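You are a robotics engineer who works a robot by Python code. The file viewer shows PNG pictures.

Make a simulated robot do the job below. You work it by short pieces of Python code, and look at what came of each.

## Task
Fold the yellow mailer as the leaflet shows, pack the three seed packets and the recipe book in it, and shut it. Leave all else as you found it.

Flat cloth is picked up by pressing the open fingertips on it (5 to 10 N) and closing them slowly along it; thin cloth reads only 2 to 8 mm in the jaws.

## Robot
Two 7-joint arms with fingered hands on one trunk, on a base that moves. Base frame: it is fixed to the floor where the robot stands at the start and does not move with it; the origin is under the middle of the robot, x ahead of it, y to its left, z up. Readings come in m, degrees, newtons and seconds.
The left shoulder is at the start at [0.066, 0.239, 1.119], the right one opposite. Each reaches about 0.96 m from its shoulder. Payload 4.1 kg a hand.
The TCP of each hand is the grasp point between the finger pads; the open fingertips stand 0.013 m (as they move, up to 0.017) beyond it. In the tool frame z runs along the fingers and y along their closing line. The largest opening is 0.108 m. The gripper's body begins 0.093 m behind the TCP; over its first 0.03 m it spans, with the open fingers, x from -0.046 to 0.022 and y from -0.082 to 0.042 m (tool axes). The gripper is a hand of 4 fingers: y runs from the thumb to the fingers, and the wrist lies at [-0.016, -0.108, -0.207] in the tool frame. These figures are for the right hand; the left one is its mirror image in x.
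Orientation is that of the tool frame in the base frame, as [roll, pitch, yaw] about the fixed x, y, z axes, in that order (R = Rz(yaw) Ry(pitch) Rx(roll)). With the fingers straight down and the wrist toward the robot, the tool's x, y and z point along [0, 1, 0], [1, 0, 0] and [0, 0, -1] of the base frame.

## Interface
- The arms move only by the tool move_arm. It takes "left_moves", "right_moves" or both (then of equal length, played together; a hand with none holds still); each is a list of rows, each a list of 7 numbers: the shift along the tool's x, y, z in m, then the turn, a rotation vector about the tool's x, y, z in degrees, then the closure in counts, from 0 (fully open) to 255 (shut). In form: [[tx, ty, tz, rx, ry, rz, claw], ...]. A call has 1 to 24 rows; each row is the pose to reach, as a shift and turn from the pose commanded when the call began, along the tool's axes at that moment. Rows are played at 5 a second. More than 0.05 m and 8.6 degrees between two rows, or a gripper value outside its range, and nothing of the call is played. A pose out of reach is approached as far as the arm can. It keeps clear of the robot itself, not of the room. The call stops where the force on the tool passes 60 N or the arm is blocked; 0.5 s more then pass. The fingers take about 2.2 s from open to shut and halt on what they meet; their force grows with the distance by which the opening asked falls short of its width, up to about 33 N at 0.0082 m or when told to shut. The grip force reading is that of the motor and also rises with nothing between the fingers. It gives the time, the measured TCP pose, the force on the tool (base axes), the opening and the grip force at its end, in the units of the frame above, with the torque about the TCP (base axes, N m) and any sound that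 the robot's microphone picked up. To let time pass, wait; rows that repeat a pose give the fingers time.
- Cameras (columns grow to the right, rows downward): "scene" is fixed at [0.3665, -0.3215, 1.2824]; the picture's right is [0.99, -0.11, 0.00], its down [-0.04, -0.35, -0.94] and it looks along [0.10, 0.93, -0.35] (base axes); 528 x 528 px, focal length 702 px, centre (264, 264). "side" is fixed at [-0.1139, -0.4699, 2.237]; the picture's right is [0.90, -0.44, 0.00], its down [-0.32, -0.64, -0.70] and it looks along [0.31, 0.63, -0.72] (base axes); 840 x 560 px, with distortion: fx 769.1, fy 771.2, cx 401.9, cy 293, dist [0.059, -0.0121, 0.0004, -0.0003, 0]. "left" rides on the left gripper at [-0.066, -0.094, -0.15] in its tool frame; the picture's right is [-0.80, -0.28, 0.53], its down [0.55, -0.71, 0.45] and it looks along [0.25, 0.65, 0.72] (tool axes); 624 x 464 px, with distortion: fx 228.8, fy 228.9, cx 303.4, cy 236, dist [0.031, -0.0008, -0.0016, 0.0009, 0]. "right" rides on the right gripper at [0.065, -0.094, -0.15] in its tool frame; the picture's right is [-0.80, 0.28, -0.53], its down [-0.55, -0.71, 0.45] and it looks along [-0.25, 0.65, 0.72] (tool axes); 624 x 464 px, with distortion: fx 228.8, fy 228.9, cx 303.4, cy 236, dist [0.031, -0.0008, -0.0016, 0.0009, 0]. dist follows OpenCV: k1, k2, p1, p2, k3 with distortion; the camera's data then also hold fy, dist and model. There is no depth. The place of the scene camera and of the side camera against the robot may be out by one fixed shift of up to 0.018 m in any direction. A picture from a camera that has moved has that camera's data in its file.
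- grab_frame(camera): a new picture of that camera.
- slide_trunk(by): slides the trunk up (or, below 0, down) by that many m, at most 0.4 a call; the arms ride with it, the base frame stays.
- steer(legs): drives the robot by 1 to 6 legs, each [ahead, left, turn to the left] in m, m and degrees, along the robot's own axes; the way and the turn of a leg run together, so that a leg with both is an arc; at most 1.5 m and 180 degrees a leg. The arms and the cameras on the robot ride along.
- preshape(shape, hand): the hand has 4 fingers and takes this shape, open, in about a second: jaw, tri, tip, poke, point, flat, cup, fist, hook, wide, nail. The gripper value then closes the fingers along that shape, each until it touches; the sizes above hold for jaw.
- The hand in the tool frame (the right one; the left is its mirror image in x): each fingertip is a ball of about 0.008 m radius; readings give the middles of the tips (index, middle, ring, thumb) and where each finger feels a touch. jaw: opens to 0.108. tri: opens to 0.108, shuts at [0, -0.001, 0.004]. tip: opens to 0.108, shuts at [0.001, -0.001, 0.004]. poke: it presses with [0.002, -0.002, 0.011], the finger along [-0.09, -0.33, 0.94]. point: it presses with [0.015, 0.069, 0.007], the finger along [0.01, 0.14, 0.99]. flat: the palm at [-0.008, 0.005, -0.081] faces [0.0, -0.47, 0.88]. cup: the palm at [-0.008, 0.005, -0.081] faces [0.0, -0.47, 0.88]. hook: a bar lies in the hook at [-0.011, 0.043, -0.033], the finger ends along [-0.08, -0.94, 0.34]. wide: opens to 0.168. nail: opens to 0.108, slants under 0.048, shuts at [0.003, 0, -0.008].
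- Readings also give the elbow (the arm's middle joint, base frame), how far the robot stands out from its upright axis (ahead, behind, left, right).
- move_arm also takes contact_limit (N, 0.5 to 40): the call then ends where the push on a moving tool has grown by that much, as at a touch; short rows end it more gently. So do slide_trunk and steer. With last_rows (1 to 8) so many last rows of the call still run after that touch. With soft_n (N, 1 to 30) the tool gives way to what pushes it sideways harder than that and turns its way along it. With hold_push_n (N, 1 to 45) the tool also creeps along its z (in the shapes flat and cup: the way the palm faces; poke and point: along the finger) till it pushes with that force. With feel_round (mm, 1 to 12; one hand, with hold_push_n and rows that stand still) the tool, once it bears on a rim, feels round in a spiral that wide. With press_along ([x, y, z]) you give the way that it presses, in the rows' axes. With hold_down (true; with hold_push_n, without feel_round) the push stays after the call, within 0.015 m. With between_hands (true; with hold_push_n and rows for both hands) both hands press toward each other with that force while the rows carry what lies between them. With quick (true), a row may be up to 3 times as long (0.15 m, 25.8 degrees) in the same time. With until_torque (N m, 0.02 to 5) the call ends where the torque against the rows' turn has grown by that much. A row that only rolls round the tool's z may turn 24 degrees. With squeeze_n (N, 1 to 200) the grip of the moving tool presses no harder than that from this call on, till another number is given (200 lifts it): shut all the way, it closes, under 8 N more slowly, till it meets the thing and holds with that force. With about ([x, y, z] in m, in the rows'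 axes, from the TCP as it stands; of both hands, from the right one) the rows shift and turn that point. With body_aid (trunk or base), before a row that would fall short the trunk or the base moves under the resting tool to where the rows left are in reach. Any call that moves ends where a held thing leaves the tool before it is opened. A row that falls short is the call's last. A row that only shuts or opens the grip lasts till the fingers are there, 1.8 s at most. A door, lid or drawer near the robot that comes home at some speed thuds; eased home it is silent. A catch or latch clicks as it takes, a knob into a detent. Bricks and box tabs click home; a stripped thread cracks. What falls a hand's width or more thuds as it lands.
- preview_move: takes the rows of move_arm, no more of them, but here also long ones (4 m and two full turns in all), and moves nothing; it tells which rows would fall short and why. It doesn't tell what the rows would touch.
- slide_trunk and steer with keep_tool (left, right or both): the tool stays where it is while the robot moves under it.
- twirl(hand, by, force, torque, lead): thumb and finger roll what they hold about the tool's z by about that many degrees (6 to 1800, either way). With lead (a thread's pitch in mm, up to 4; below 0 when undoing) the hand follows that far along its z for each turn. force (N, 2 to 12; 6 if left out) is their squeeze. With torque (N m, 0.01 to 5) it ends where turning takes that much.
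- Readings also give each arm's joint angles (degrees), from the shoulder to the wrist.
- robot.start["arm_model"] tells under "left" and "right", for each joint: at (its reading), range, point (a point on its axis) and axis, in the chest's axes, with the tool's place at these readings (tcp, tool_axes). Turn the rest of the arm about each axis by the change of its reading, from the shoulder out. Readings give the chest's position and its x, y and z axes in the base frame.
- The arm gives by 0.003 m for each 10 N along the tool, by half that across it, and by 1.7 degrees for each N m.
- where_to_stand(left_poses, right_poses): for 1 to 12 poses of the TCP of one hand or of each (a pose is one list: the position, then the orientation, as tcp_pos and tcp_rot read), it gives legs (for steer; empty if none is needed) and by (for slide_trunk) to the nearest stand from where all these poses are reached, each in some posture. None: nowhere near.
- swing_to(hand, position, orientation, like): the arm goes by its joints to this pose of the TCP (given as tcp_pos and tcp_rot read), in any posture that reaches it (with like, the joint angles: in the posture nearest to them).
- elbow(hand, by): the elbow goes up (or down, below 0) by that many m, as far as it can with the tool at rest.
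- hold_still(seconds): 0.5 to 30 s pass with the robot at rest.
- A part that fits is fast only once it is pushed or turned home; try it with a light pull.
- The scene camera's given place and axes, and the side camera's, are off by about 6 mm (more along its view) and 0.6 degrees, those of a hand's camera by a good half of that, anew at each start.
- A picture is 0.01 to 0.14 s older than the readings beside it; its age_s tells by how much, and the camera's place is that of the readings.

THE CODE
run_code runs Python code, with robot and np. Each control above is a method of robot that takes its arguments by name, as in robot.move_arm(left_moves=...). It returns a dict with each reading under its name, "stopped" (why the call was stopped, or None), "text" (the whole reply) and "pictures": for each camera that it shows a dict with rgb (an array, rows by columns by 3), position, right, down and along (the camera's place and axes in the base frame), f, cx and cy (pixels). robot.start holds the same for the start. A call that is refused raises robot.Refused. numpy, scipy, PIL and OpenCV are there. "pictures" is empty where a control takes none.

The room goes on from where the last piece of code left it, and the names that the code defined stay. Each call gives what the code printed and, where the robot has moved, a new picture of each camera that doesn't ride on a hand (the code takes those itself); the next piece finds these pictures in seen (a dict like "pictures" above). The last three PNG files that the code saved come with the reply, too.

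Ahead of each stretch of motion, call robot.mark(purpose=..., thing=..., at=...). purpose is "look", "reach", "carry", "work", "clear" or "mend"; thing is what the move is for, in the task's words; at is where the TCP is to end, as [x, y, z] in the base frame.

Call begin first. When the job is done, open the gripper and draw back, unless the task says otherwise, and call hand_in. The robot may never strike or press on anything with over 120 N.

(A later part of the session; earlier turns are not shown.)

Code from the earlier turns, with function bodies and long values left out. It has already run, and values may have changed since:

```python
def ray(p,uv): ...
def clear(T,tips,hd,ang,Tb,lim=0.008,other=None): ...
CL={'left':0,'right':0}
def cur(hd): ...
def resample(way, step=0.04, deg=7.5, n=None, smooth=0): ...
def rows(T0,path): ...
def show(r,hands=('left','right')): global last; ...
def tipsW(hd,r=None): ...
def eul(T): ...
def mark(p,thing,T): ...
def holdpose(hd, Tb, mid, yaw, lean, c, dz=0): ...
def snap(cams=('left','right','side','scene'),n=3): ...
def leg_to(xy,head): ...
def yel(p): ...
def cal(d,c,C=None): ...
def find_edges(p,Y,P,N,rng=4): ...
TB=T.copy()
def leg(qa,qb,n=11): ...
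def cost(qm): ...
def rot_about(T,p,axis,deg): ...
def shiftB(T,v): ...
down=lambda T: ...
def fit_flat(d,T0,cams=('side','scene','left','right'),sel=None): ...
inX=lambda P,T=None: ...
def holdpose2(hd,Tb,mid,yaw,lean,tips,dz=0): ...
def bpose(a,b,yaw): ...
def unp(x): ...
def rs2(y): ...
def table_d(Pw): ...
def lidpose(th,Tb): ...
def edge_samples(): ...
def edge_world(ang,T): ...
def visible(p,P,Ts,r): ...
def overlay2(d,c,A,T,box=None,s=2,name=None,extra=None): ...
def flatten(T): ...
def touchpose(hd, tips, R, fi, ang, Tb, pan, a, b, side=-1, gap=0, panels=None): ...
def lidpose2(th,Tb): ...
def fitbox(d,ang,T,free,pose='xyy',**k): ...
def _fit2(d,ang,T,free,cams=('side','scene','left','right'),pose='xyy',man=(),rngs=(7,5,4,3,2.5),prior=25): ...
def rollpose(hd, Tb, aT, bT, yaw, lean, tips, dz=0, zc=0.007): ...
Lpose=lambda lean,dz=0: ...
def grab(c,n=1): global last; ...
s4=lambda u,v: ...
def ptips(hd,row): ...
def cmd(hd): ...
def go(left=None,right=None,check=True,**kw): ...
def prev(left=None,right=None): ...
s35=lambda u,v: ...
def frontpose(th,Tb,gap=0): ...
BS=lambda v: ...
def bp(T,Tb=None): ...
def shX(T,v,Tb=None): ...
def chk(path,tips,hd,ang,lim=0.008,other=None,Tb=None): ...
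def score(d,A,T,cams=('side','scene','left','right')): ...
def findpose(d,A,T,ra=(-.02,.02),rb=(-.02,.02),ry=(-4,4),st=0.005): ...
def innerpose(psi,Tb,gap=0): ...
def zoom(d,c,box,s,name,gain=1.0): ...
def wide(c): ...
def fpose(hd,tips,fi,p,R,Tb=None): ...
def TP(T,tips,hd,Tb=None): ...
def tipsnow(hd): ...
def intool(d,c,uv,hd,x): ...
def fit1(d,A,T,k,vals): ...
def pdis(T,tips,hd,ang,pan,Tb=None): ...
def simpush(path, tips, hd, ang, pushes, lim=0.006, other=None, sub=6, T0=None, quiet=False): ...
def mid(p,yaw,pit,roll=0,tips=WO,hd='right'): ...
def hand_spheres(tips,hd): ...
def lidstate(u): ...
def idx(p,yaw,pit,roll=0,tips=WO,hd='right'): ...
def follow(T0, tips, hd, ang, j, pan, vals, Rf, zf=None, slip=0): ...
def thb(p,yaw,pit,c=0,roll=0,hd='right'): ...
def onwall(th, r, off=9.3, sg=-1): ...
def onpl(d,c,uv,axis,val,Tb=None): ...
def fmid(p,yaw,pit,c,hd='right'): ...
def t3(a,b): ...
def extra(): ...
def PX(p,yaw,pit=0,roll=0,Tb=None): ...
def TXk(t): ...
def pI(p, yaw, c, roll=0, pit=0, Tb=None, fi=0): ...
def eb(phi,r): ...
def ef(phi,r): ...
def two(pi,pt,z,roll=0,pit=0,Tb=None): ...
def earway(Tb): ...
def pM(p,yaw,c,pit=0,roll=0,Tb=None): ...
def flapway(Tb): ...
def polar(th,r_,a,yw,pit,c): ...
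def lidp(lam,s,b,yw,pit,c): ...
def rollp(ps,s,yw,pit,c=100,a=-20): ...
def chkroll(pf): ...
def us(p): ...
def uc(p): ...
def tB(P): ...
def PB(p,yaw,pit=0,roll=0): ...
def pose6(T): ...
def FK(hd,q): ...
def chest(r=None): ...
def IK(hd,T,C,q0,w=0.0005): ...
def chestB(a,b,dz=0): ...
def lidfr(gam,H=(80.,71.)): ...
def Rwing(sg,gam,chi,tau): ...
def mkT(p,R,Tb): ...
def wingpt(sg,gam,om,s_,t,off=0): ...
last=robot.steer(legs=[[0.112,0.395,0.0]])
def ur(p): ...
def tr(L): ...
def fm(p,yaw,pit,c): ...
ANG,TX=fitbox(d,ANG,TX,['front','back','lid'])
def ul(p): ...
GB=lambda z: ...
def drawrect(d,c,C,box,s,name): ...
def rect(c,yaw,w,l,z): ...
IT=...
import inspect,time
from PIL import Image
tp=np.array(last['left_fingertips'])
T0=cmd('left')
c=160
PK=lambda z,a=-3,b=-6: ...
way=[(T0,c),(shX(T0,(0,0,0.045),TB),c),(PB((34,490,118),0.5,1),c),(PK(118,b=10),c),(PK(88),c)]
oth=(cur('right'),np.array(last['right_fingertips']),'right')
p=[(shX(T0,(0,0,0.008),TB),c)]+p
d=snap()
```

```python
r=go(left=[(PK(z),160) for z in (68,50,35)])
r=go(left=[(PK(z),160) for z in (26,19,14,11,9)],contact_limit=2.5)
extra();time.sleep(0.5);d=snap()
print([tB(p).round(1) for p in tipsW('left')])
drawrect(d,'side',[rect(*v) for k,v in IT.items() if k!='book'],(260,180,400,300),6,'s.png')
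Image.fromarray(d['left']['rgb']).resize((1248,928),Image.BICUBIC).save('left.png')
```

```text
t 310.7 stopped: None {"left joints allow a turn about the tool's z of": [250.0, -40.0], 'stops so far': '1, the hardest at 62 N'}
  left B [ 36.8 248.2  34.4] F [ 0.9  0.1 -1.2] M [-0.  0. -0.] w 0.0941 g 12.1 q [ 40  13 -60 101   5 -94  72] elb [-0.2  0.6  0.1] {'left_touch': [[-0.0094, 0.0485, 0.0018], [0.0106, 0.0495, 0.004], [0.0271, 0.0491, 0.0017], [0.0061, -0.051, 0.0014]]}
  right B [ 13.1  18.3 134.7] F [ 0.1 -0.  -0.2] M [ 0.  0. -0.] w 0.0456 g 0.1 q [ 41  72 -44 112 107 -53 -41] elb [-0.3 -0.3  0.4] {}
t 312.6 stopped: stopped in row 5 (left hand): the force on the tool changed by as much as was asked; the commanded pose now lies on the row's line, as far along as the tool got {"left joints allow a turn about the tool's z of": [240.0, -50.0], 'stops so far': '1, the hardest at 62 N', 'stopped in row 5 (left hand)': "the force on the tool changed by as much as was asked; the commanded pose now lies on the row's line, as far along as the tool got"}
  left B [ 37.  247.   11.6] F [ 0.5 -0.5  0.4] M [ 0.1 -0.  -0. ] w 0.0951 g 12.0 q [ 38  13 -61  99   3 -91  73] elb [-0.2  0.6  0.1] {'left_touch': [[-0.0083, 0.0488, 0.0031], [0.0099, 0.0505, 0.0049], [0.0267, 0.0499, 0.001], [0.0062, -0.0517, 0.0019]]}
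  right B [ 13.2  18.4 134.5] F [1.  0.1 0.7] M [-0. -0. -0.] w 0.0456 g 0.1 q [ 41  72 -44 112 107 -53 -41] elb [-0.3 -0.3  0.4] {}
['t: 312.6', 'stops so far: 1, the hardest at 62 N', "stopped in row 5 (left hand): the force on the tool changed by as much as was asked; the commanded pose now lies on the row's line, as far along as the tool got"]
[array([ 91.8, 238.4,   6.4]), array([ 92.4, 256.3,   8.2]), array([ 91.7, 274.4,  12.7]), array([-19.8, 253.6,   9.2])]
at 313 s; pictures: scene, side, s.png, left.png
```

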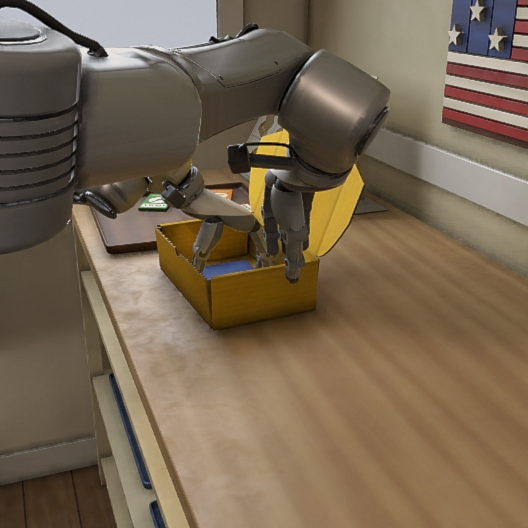

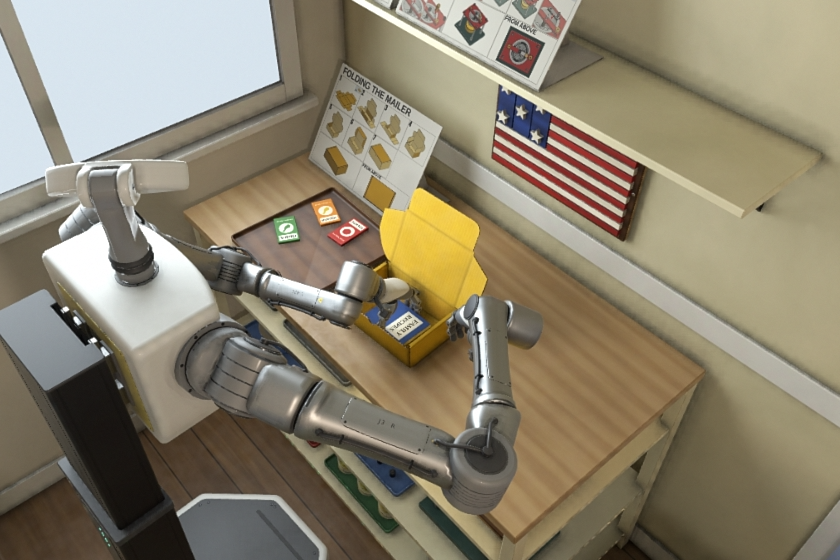

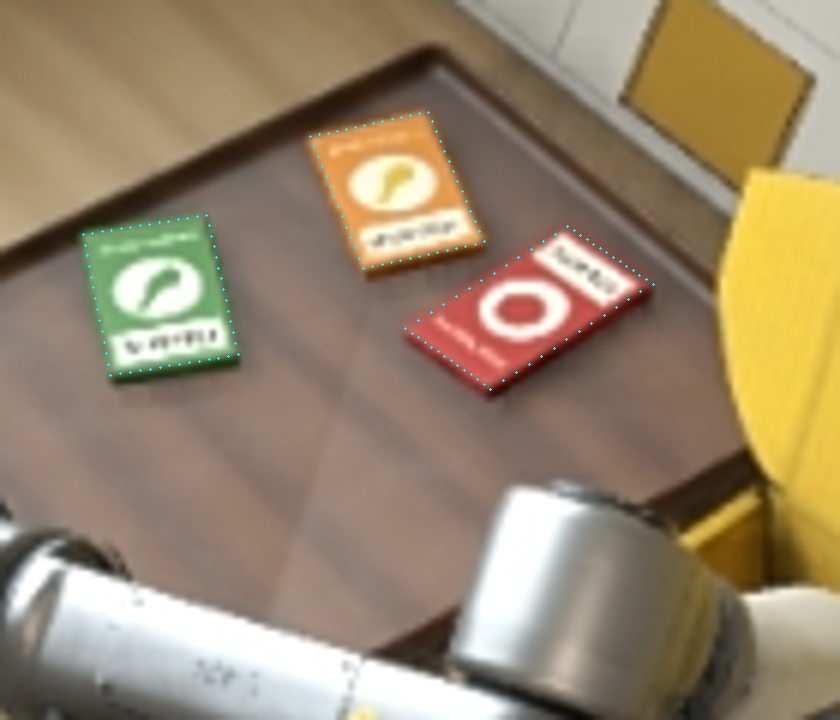

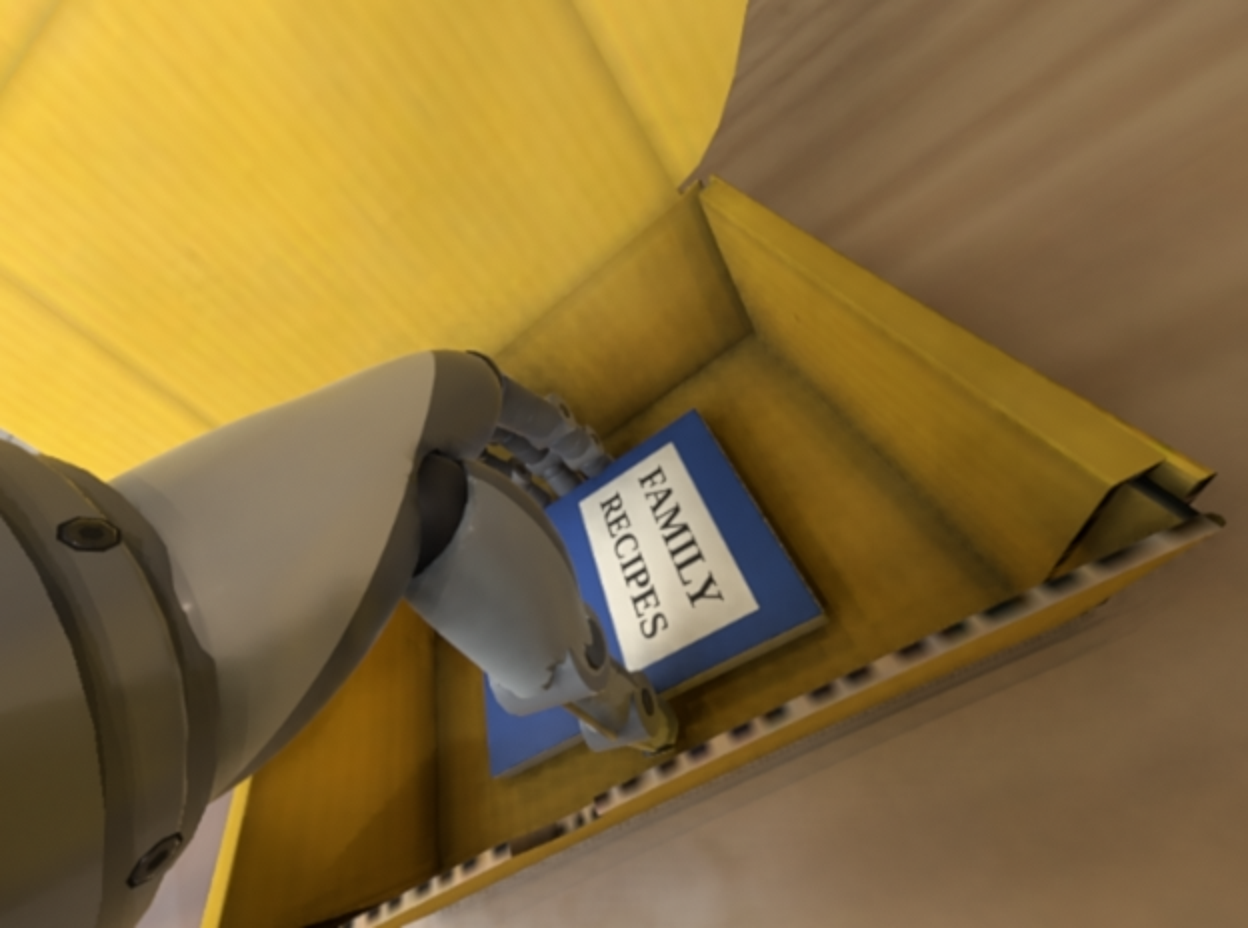

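```python
CL['left']=160
def GP(k,z,yaw=None,dx=5):
    c,y,_,_,_=IT[k]; y=y if yaw is None else yaw
    x=np.array([-np.sin(np.radians(y)),np.cos(np.radians(y))])
    return PB((*(np.array(c)-dx*x),z),y,1.5)
T0=cmd('left')
T1=shX(T0,(0,0,0.001))
mark('clear','recipe book',PK(100))
r=go(left=[(T1,93)])
print(np.array(last['left_fingertips'])*1000)
way=[(T1,93),(PK(70),93),(PK(122,b=10),100),(PB((38,450,122),-10,1),130),(GP('green',85),140),(GP('green',30),140)]
p=resample(way,0.04,7,smooth=2)
for T,c in p: print(tB(T[:3,3]).round(0),round(c),clear(T,wide(c)*np.array([-1,1,1]),'left',ANG,TX,0.012))
print(wide(93),prev(left=p))
```

```text
t 313.3 stopped: None {"left joints allow a turn about the tool's z of": [240.0, -50.0], 'stops so far': '1, the hardest at 62 N'}
  left B [ 37.8 247.7  13.4] F [-0.1 -0.2 -0.1] M [ 0.  0. -0.] w 0.0984 g 0.0 q [ 38  13 -61  99   3 -91  73] elb [-0.2  0.6  0.1] {'left_touch': [None, None, None, [0.0072, -0.0511, 0.0007]]}
  right B [ 13.1  18.6 134.7] F [ 0.  -0.9  0.2] M [-0.1 -0.  -0. ] w 0.0456 g 0.0 q [ 41  72 -44 112 107 -53 -41] elb [-0.3 -0.3  0.4] {}
[[-10.   56.2   4.7]
 [  8.8  55.7   3.7]
 [ 26.8  55.5   0.3]
 [  7.1 -60.6   1.8]]
[ 37. 248.  51.] 93 {'front': 'th2:5', 'back': 'mid2:4', 'lid': 'mid2:4'}
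[ 37. 254.  89.] 96 {}
[ 37. 279. 114.] 102 {}
[ 37. 317. 120.] 108 {}
[ 37. 356. 122.] 115 {}
[ 38. 394. 121.] 120 {}
[ 38. 433. 120.] 125 {}
[ 39. 471. 116.] 129 {}
[ 41. 509. 112.] 132 {}
[ 42. 547. 107.] 134 {}
[ 43. 586. 102.] 135 {}
[ 45. 623.  95.] 137 {}
[ 46. 661.  85.] 138 {}
[ 48. 693.  66.] 140 {}
[ 48. 698.  30.] 140 {}
every row is in reach
[[ 0.   0.1  0. ]
 [-0.   0.1  0. ]
 [-0.   0.1  0. ]
 [-0.  -0.1  0. ]] True
at 314 s; pictures: scene, side
```

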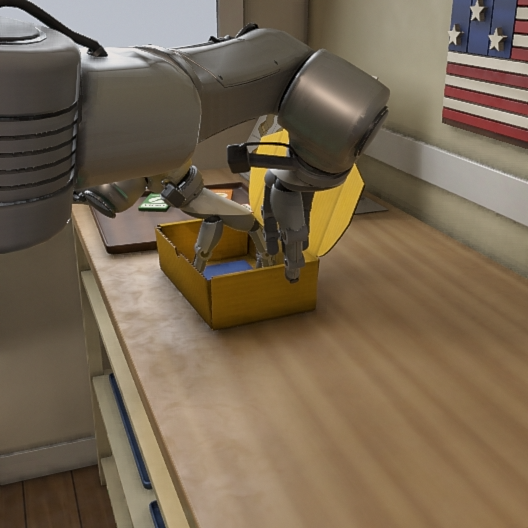

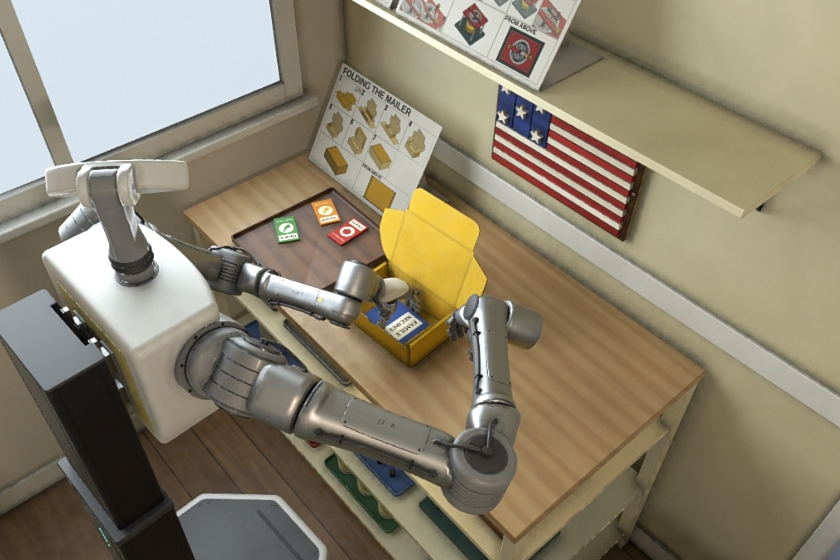

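```python
way=[(PK(30),90),(PK(75),90),(PK(122,b=10),100),(PB((38,450,122),-10,1),130),(GP('green',85),140),(GP('green',30),140)]
p=[(shX(T1,(0,0,0.003)),89),(PK(30),90)]+resample(way,0.04,7,smooth=2)
mark('reach','green seed packet',GP('green',12))
r=go(left=p)
extra();time.sleep(0.8);d=snap()
print([tB(p).round(1) for p in tipsW('left')])
drawrect(d,'left',[rect(*v) for k,v in IT.items() if k!='book'],(140,160,440,420),3,'l.png')
Image.fromarray(d['right']['rgb']).resize((1248,928),Image.BICUBIC).save('right.png')
```

```text
t 318.0 stopped: None {"left joints allow a turn about the tool's z of": [180.0, -110.0], 'stops so far': '1, the hardest at 62 N'}
  left B [ 47.2 698.3  28.7] F [-0.5 -0.5 -0.3] M [0. 0. 0.] w 0.0765 g 0.0 q [ 15  62 -25 106  62 -51   1] elb [-0.4  0.9  0.2] {}
  right B [ 12.7  20.7 134.3] F [ 0.1 -0.9 -0.1] M [-0. -0. -0.] w 0.0456 g 0.0 q [ 41  72 -44 112 107 -53 -41] elb [-0.3 -0.3  0.4] {}
['t: 318.0', 'stops so far: 1, the hardest at 62 N']
[array([ 83. , 668. ,  26.4]), array([ 92.2, 684.4,  26.2]), array([101.5, 698.5,  30.1]), array([  9.5, 725. ,  24.7])]
at 318 s; pictures: scene, side, l.png, right.png
```

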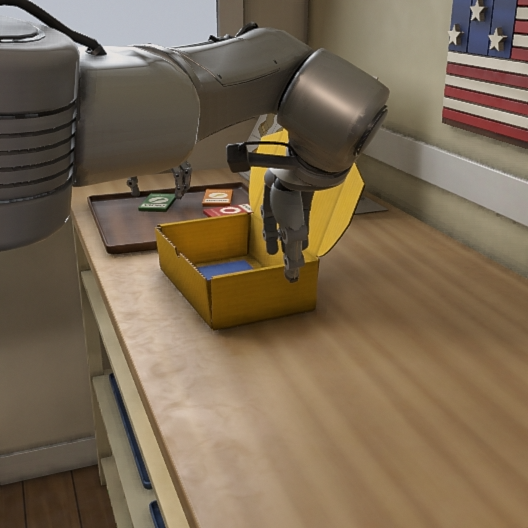

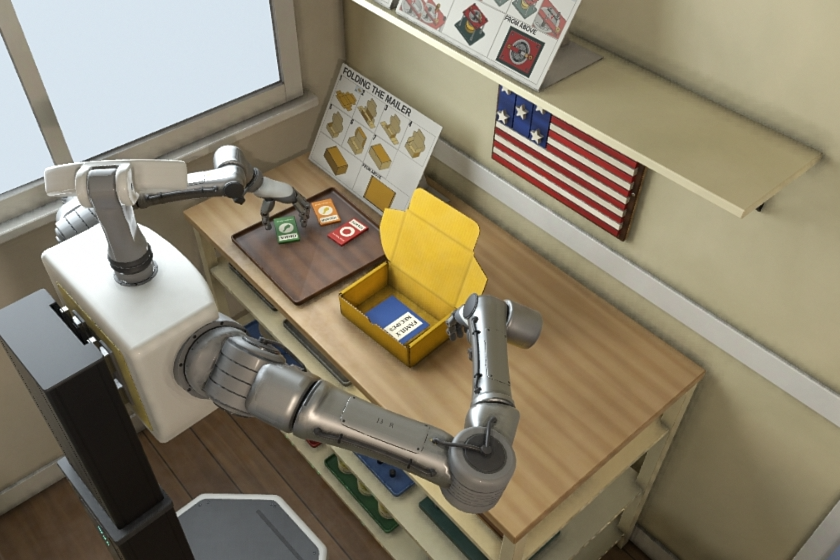

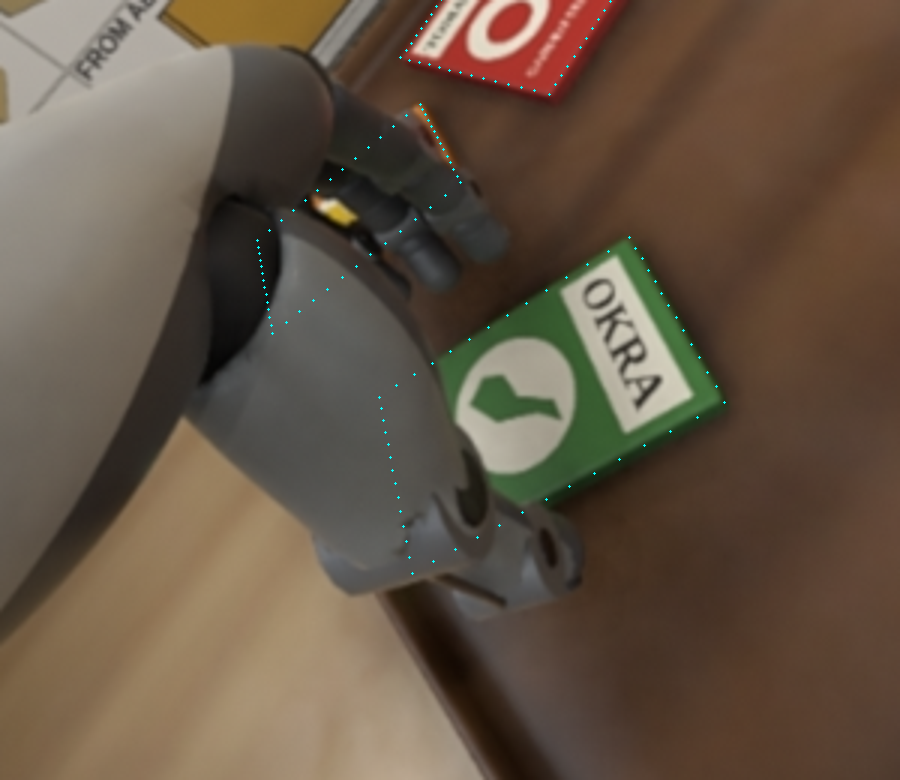

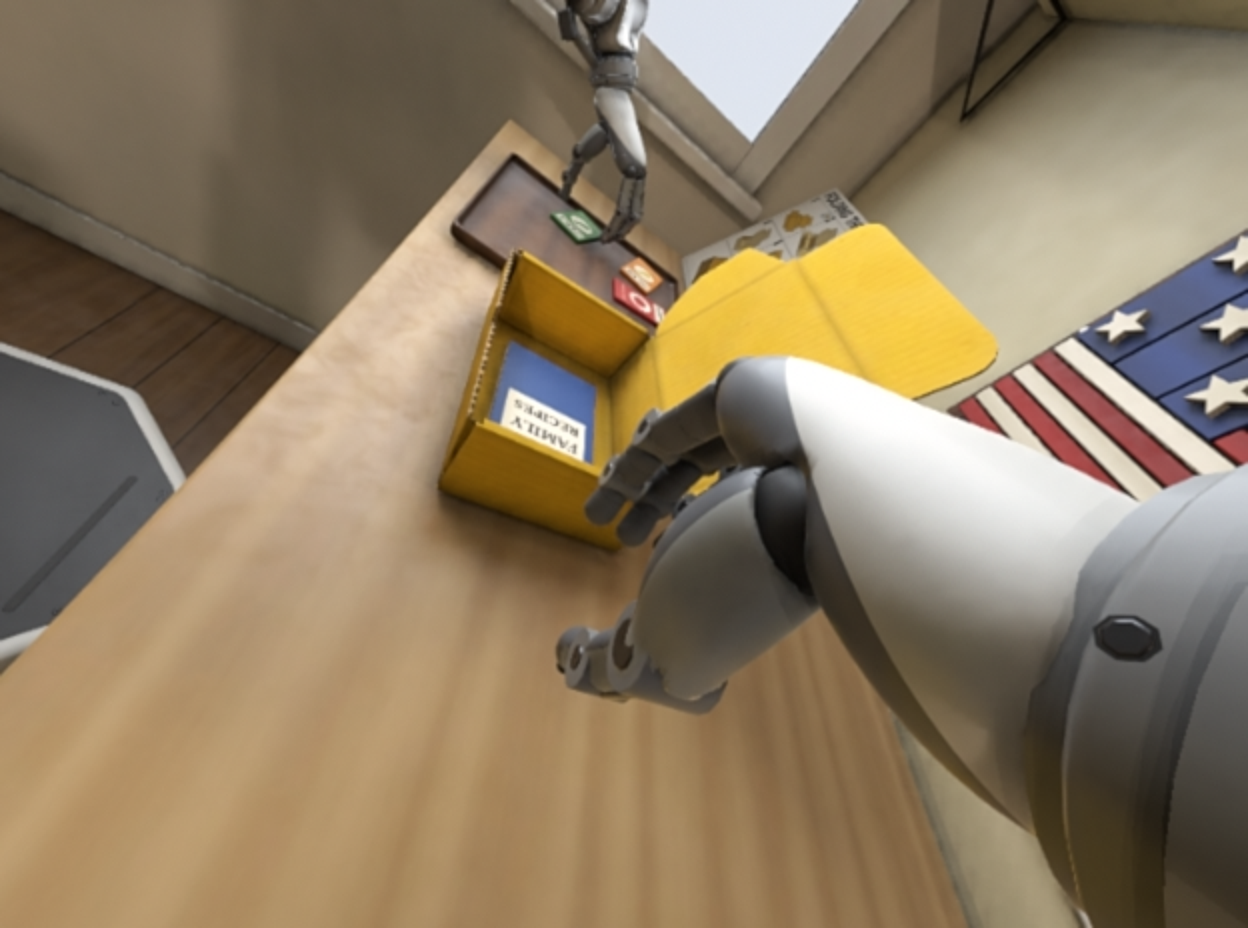

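```python
def GP(k,z,yaw=None,dx=5,pit=0.7):
    c,y,_,_,_=IT[k]; y=y if yaw is None else yaw
    x=np.array([-np.sin(np.radians(y)),np.cos(np.radians(y))])
    return PB((*(np.array(c)-dx*x),z),y,pit)
def pick(k,yaw=None):
    r=go(left=[(GP(k,z,yaw),140) for z in (21,16,13,11,9.5)],contact_limit=2.5)
    CL['left']=140
    z=tB(cmd('left')[:3,3])[2]
    print('z',z,[tB(p).round(1) for p in tipsW('left')])
    if z>15: raise RuntimeError('stopped high')
    T=cmd('left')
    r=go(left=[(T,165),(T,215)],squeeze_n=9)
    extra();print([tB(p).round(1) for p in tipsW('left')])
pick('green')
time.sleep(0.5);d=snap()
drawrect(d,'left',[rect(*v) for k,v in IT.items() if k!='book'],(140,160,440,420),3,'l.png')
```

```text
t 319.5 stopped: stopped in row 4 (left hand): the force on the tool changed by as much as was asked; the commanded pose now lies on the row's line, as far along as the tool got {"left joints allow a turn about the tool's z of": [180.0, -230.0], 'stops so far': '1, the hardest at 62 N', 'stopped in row 4 (left hand)': "the force on the tool changed by as much as was asked; the commanded pose now lies on the row's line, as far along as the tool got"}
  left B [ 49.2 698.4  14.1] F [-0.3 -1.3  0.6] M [-0.  0. -0.] w 0.0762 g 0.0 q [ 16  61 -26 104  62 -51  -1] elb [-0.4  0.8  0.2] {'left_touch': [None, None, None, [0.0018, -0.052, 0.0119]]}
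  right B [ 12.7  20.6 134.4] F [-0.2  0.3  0.3] M [-0.  0.  0.] w 0.0456 g 0.0 q [ 41  72 -44 112 107 -53 -41] elb [-0.3 -0.3  0.4] {}
z 13.839183523033594 [array([ 84.6, 667.8,  11.3]), array([ 94.1, 684. ,  11.1]), array([103.6, 698.1,  15. ]), array([ 11.8, 725.6,  10.6])]
t 321.4 stopped: None {'left_mean force': [-0.35, 0.06, 1.7], 'right_mean force': [-0.05, -0.08, -0.05], "left joints allow a turn about the tool's z of": [180.0, -230.0], 'stops so far': '1, the hardest at 62 N'}
  left B [ 49.1 698.7  14.6] F [0.  0.7 3.1] M [ 0.1  0.1 -0. ] w 0.0541 g 9.3 q [ 16  61 -26 104  62 -51  -1] elb [-0.4  0.8  0.2] {'left_touch': [[-0.0092, 0.0299, 0.0045], [0.0101, 0.03, 0.0037], [0.0268, 0.0297, 0.0043], [0.0018, -0.0306, 0.0055]]}
  right B [ 12.6  20.5 134.4] F [ 0.1  0.1 -0.2] M [-0.  0.  0.] w 0.0456 g 0.2 q [ 41  72 -44 112 107 -53 -41] elb [-0.3 -0.3  0.4] {}
['t: 321.4', 'stops so far: 1, the hardest at 62 N']
[array([ 75. , 672.9,  11.3]), array([ 85.8, 689.1,  11.5]), array([ 92. , 705.3,  15. ]), array([ 21.3, 718.2,  11.6])]
at 321 s; pictures: scene, side, l.png
```

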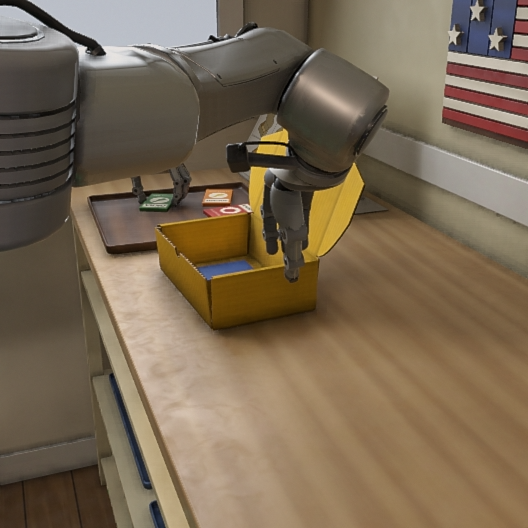

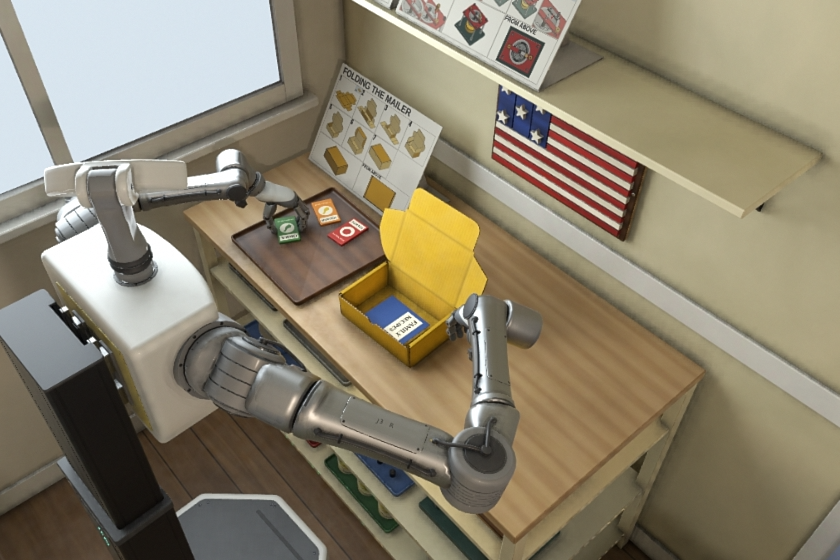

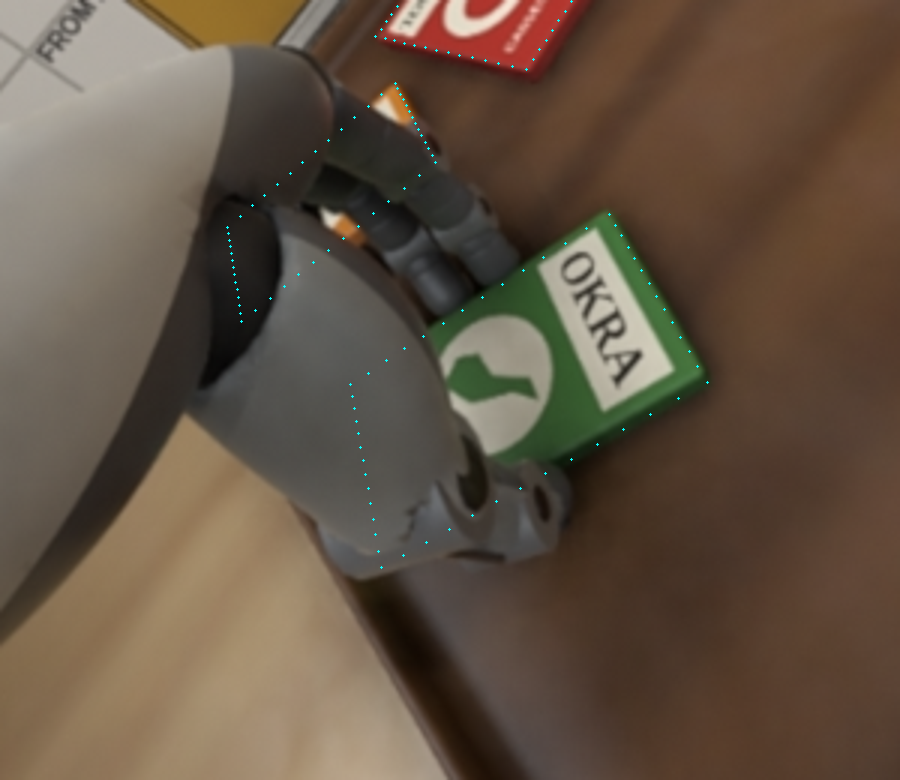

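```python
def carry(name,zrest,mids,pit=0.7):
    T0=cmd('left');c=215
    PKp=lambda z,a=-2,b=-4:PX((a,b,z),0,pit)
    way=[(shX(T0,(0,0,0.008),TB),c),(shX(T0,(0,0,0.05),TB),c)]+[(M,c) for M in mids]+[(PKp(118,b=8),c),(PKp(zrest+22),c)]
    p=[way[0]]+resample(way,0.035,7,smooth=2)
    tp=np.array(last['left_fingertips'])
    for T,_ in p:
        o=clear(T,tp,'left',ANG,TX,0.010)
        if o: print(tB(T[:3,3]).round(0),o)
    mark('carry',name,PKp(zrest))
    r=go(left=p)
    if r['stopped']: raise RuntimeError('stopped')
    r=go(left=[(PKp(zrest+dz),c) for dz in (13,6,2,-1,-4)],contact_limit=2)
    CL['left']=c
    extra();print([tB(p).round(1) for p in tipsW('left')])
carry('green seed packet',23,[PB((40,520,118),-12,0.7)])
time.sleep(0.5);d=snap()
Image.fromarray(d['left']['rgb']).resize((1248,928),Image.BICUBIC).save('left.png')
drawrect(d,'side',[rect(*v) for k,v in IT.items() if k in('red','orange')],(260,180,400,300),6,'s.png')
```

```text
t 326.1 stopped: None {"left joints allow a turn about the tool's z of": [250.0, -40.0], 'stops so far': '1, the hardest at 62 N'}
  left B [ 37.5 251.9  44. ] F [-0.3  0.5  0.1] M [0. 0. 0.] w 0.0525 g 8.6 q [ 40  13 -58 102   5 -95  71] elb [-0.2  0.6  0.1] {'left_touch': [[-0.0091, 0.0298, 0.0051], [0.0087, 0.0304, 0.0067], [0.0272, 0.03, 0.0074], [0.0035, -0.0279, 0.0053]]}
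  right B [ 14.1  18.4 133.8] F [-0.2 -0.7 -0.7] M [ 0. -0. -0.] w 0.0456 g 0.0 q [ 41  72 -44 112 107 -53 -41] elb [-0.3 -0.3  0.4] {}
t 327.7 stopped: stopped in row 4 (left hand): the force on the tool changed by as much as was asked; the commanded pose now lies on the row's line, as far along as the tool got {"left joints allow a turn about the tool's z of": [250.0, -50.0], 'stops so far': '1, the hardest at 62 N', 'stopped in row 4 (left hand)': "the force on the tool changed by as much as was asked; the commanded pose now lies on the row's line, as far along as the tool got"}
  left B [ 38.8 252.6  27.2] F [0.6 0.3 2.7] M [-0.  -0.1  0. ] w 0.0521 g 5.3 q [ 39  13 -59 101   4 -93  72] elb [-0.2  0.6  0.1] {'left_touch': [[-0.0089, 0.0292, 0.0083], [0.0091, 0.0299, 0.008], [0.0302, 0.0298, 0.0087], [0.0025, -0.0268, 0.0052]]}
  right B [ 14.1  18.4 133.8] F [ 1.2 -0.7  0. ] M [0. 0. 0.] w 0.0456 g 0.1 q [ 41  72 -44 112 107 -53 -41] elb [-0.3 -0.3  0.4] {}
['t: 327.7', 'stops so far: 1, the hardest at 62 N', "stopped in row 4 (left hand): the force on the tool changed by as much as was asked; the commanded pose now lies on the row's line, as far along as the tool got"]
[array([ 73.7, 243.4,  24.1]), array([ 74. , 262.2,  23.4]), array([ 69.5, 279.9,  28.5]), array([  6. , 255.7,  23.5])]
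at 328 s; pictures: scene, side, left.png, s.png
```

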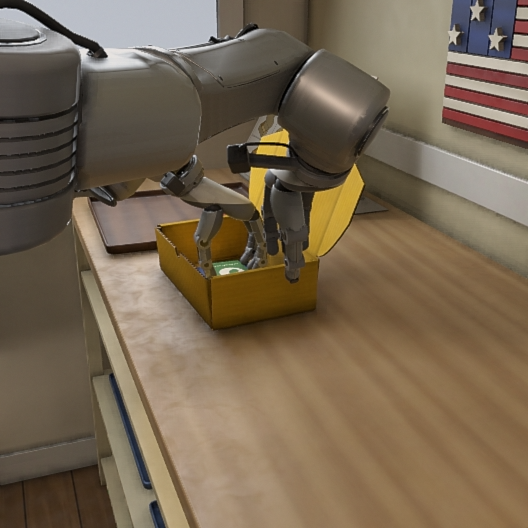

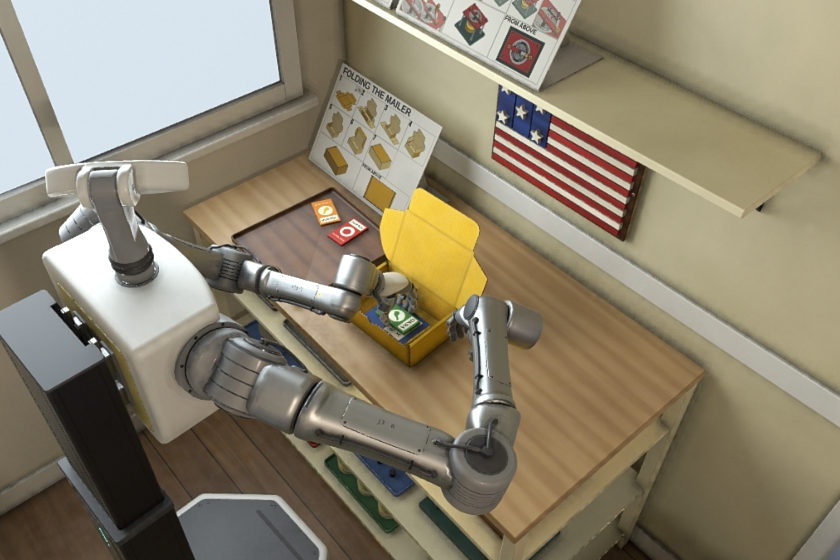

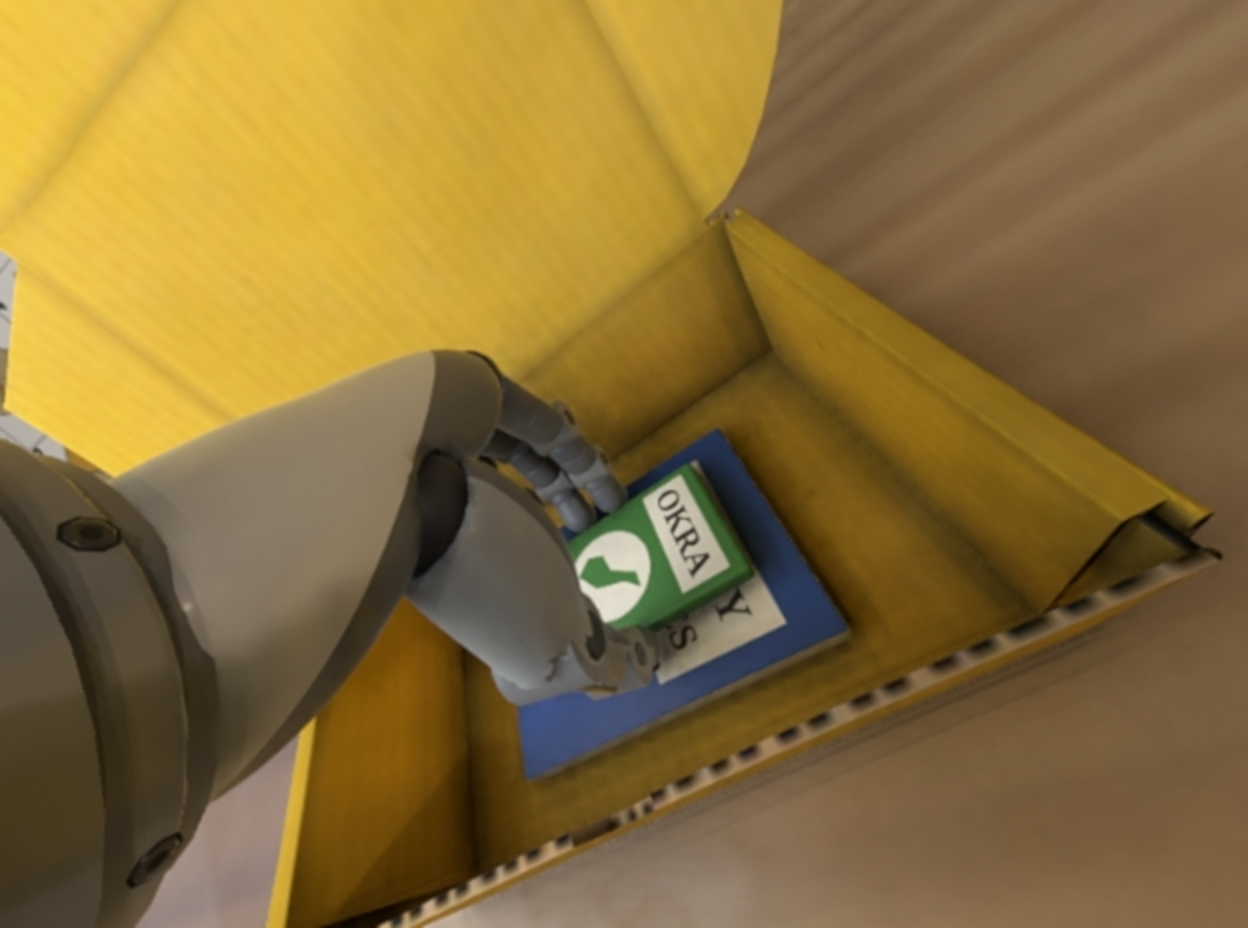

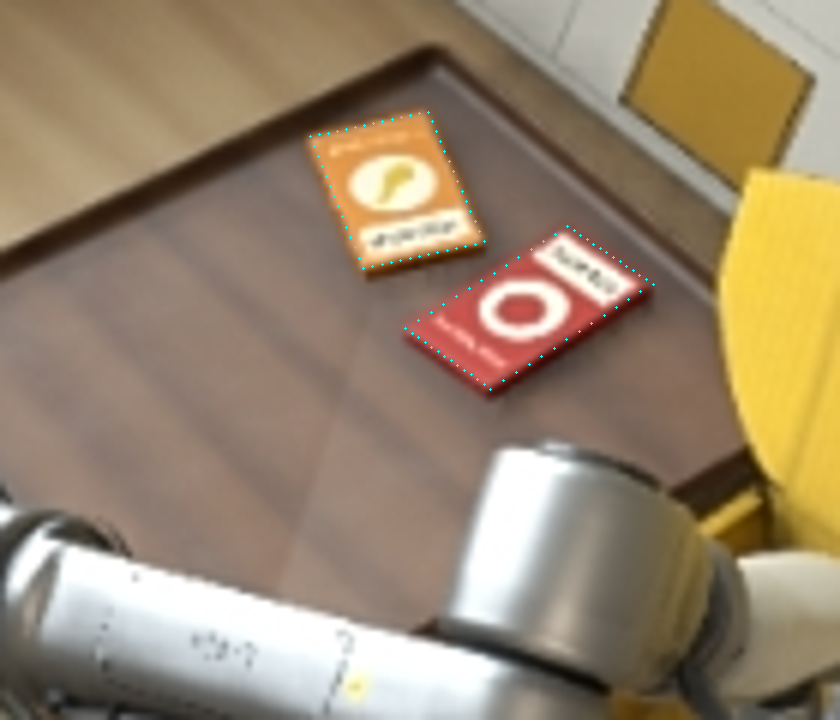

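```python
P=cal(d,'side')
def onB(P,uv,z):
    o=np.array(P['position']);v=np.ravel(ray(P,uv)) if np.ndim(ray(P,uv))==1 or len(np.ravel(ray(P,uv)))==3 else None
    oB=tB(o);vB=TB[:3,:3].T@v;return oB+vB*(z-oB[2])/vB[2]
for uv in((333.3,191.7),(378,231),(332,188),(380,229)): print(onB(P,uv,2).round(0),onB(P,uv,15).round(0))
for q in wide(140)*np.array([-1,1,1]): print(tB((GP('orange',13)@np.r_[q,1])[:3]).round(0))
```

```text
[252. 744.   2.] [242. 731.  15.]
[230. 529.   2.] [220. 518.  15.]
[260. 759.   2.] [250. 746.  15.]
[239. 532.   2.] [229. 520.  15.]
[210. 654.  10.]
[219. 671.  10.]
[226. 687.  14.]
[134. 704.  10.]
at 328 s; pictures: none, as the robot has not moved
```

```python
def release_to(prevname,k,mids,yaw=None):
    T0=cmd('left');T1=shX(T0,(0,0,0.001))
    mark('clear',prevname,shX(T0,(0,0,0.08)))
    r=go(left=[(T1,140)])
    way=[(shX(T0,(0,0,0.006)),138),(PX((-2,-4,80),0,0.7),138),(PX((-2,10,122),0,0.7),140)]+[(M,140) for M in mids]+[(GP(k,85,yaw),140),(GP(k,30,yaw),140)]
    p=[way[0]]+resample(way,0.04,7,smooth=2)
    for T,c in p:
        o=clear(T,wide(c)*np.array([-1,1,1]),'left',ANG,TX,0.012)
        if o:print(tB(T[:3,3]).round(0),round(c),o)
    mark('reach',k+' seed packet',GP(k,13,yaw))
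    r=go(left=p)
    extra();print([tB(p).round(1) for p in tipsW('left')])
# check the way first
way=[(PX((-2,10,122),0,0.7),140),(PB((38,470,122),-10,1),140),(GP('orange',85),140),(GP('orange',30),140)]
print([clear(T,wide(c)*np.array([-1,1,1]),'left',ANG,TX,0.03) for T,c in resample(way,0.04,7,smooth=2)])
release_to('green seed packet','orange',[PB((38,470,122),-10,1)])
time.sleep(0.8);d=snap()
drawrect(d,'left',[rect(*v) for k,v in IT.items() if k in('red','orange')],(140,160,440,420),3,'l.png')
Image.fromarray(d['right']['rgb']).resize((1248,928),Image.BICUBIC).save('right.png')
```

```text
[{}, {}, {}, {}, {}, {}, {}, {}, {}, {}, {}, {}, {'table': 'idxT:21'}]
t 328.4 stopped: None {"left joints allow a turn about the tool's z of": [250.0, -40.0], 'stops so far': '1, the hardest at 62 N'}
  left B [ 38.  251.9  26.9] F [0.  0.  1.3] M [ 0. -0. -0.] w 0.0552 g 0.0 q [ 39  13 -59 101   4 -93  71] elb [-0.2  0.6  0.1] {}
  right B [ 14.2  18.3 133.7] F [ 0.1  0.5 -0.3] M [-0.   0.  -0.1] w 0.0456 g 0.0 q [ 41  72 -44 112 107 -53 -41] elb [-0.3 -0.3  0.4] {}
[ 38. 250.  33.] 138 {'back': 'mid1:8', 'lid': 'mid1:8'}
t 333.2 stopped: None {"left joints allow a turn about the tool's z of": [60.0, -150.0], 'stops so far': '1, the hardest at 62 N'}
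  left B [174.2 680.7  29.5] F [ 0.1 -0.3 -0.2] M [-0. -0. -0.] w 0.0764 g 0.2 q [ 34  49 -30  82  60 -56  -2] elb [-0.3  0.8  0.2] {}
  right B [ 13.4  19.5 134.5] F [-0.1  1.2 -0.6] M [ 0. -0. -0.] w 0.0456 g 0.0 q [ 41  72 -44 112 107 -53 -41] elb [-0.3 -0.3  0.4] {}
['t: 333.2', 'stops so far: 1, the hardest at 62 N']
[array([211.1, 653.6,  25.7]), array([218.7, 669.4,  26.1]), array([227.6, 685.3,  29. ]), array([134.8, 704.7,  26. ])]
at 333 s; pictures: scene, side, l.png, right.png
```

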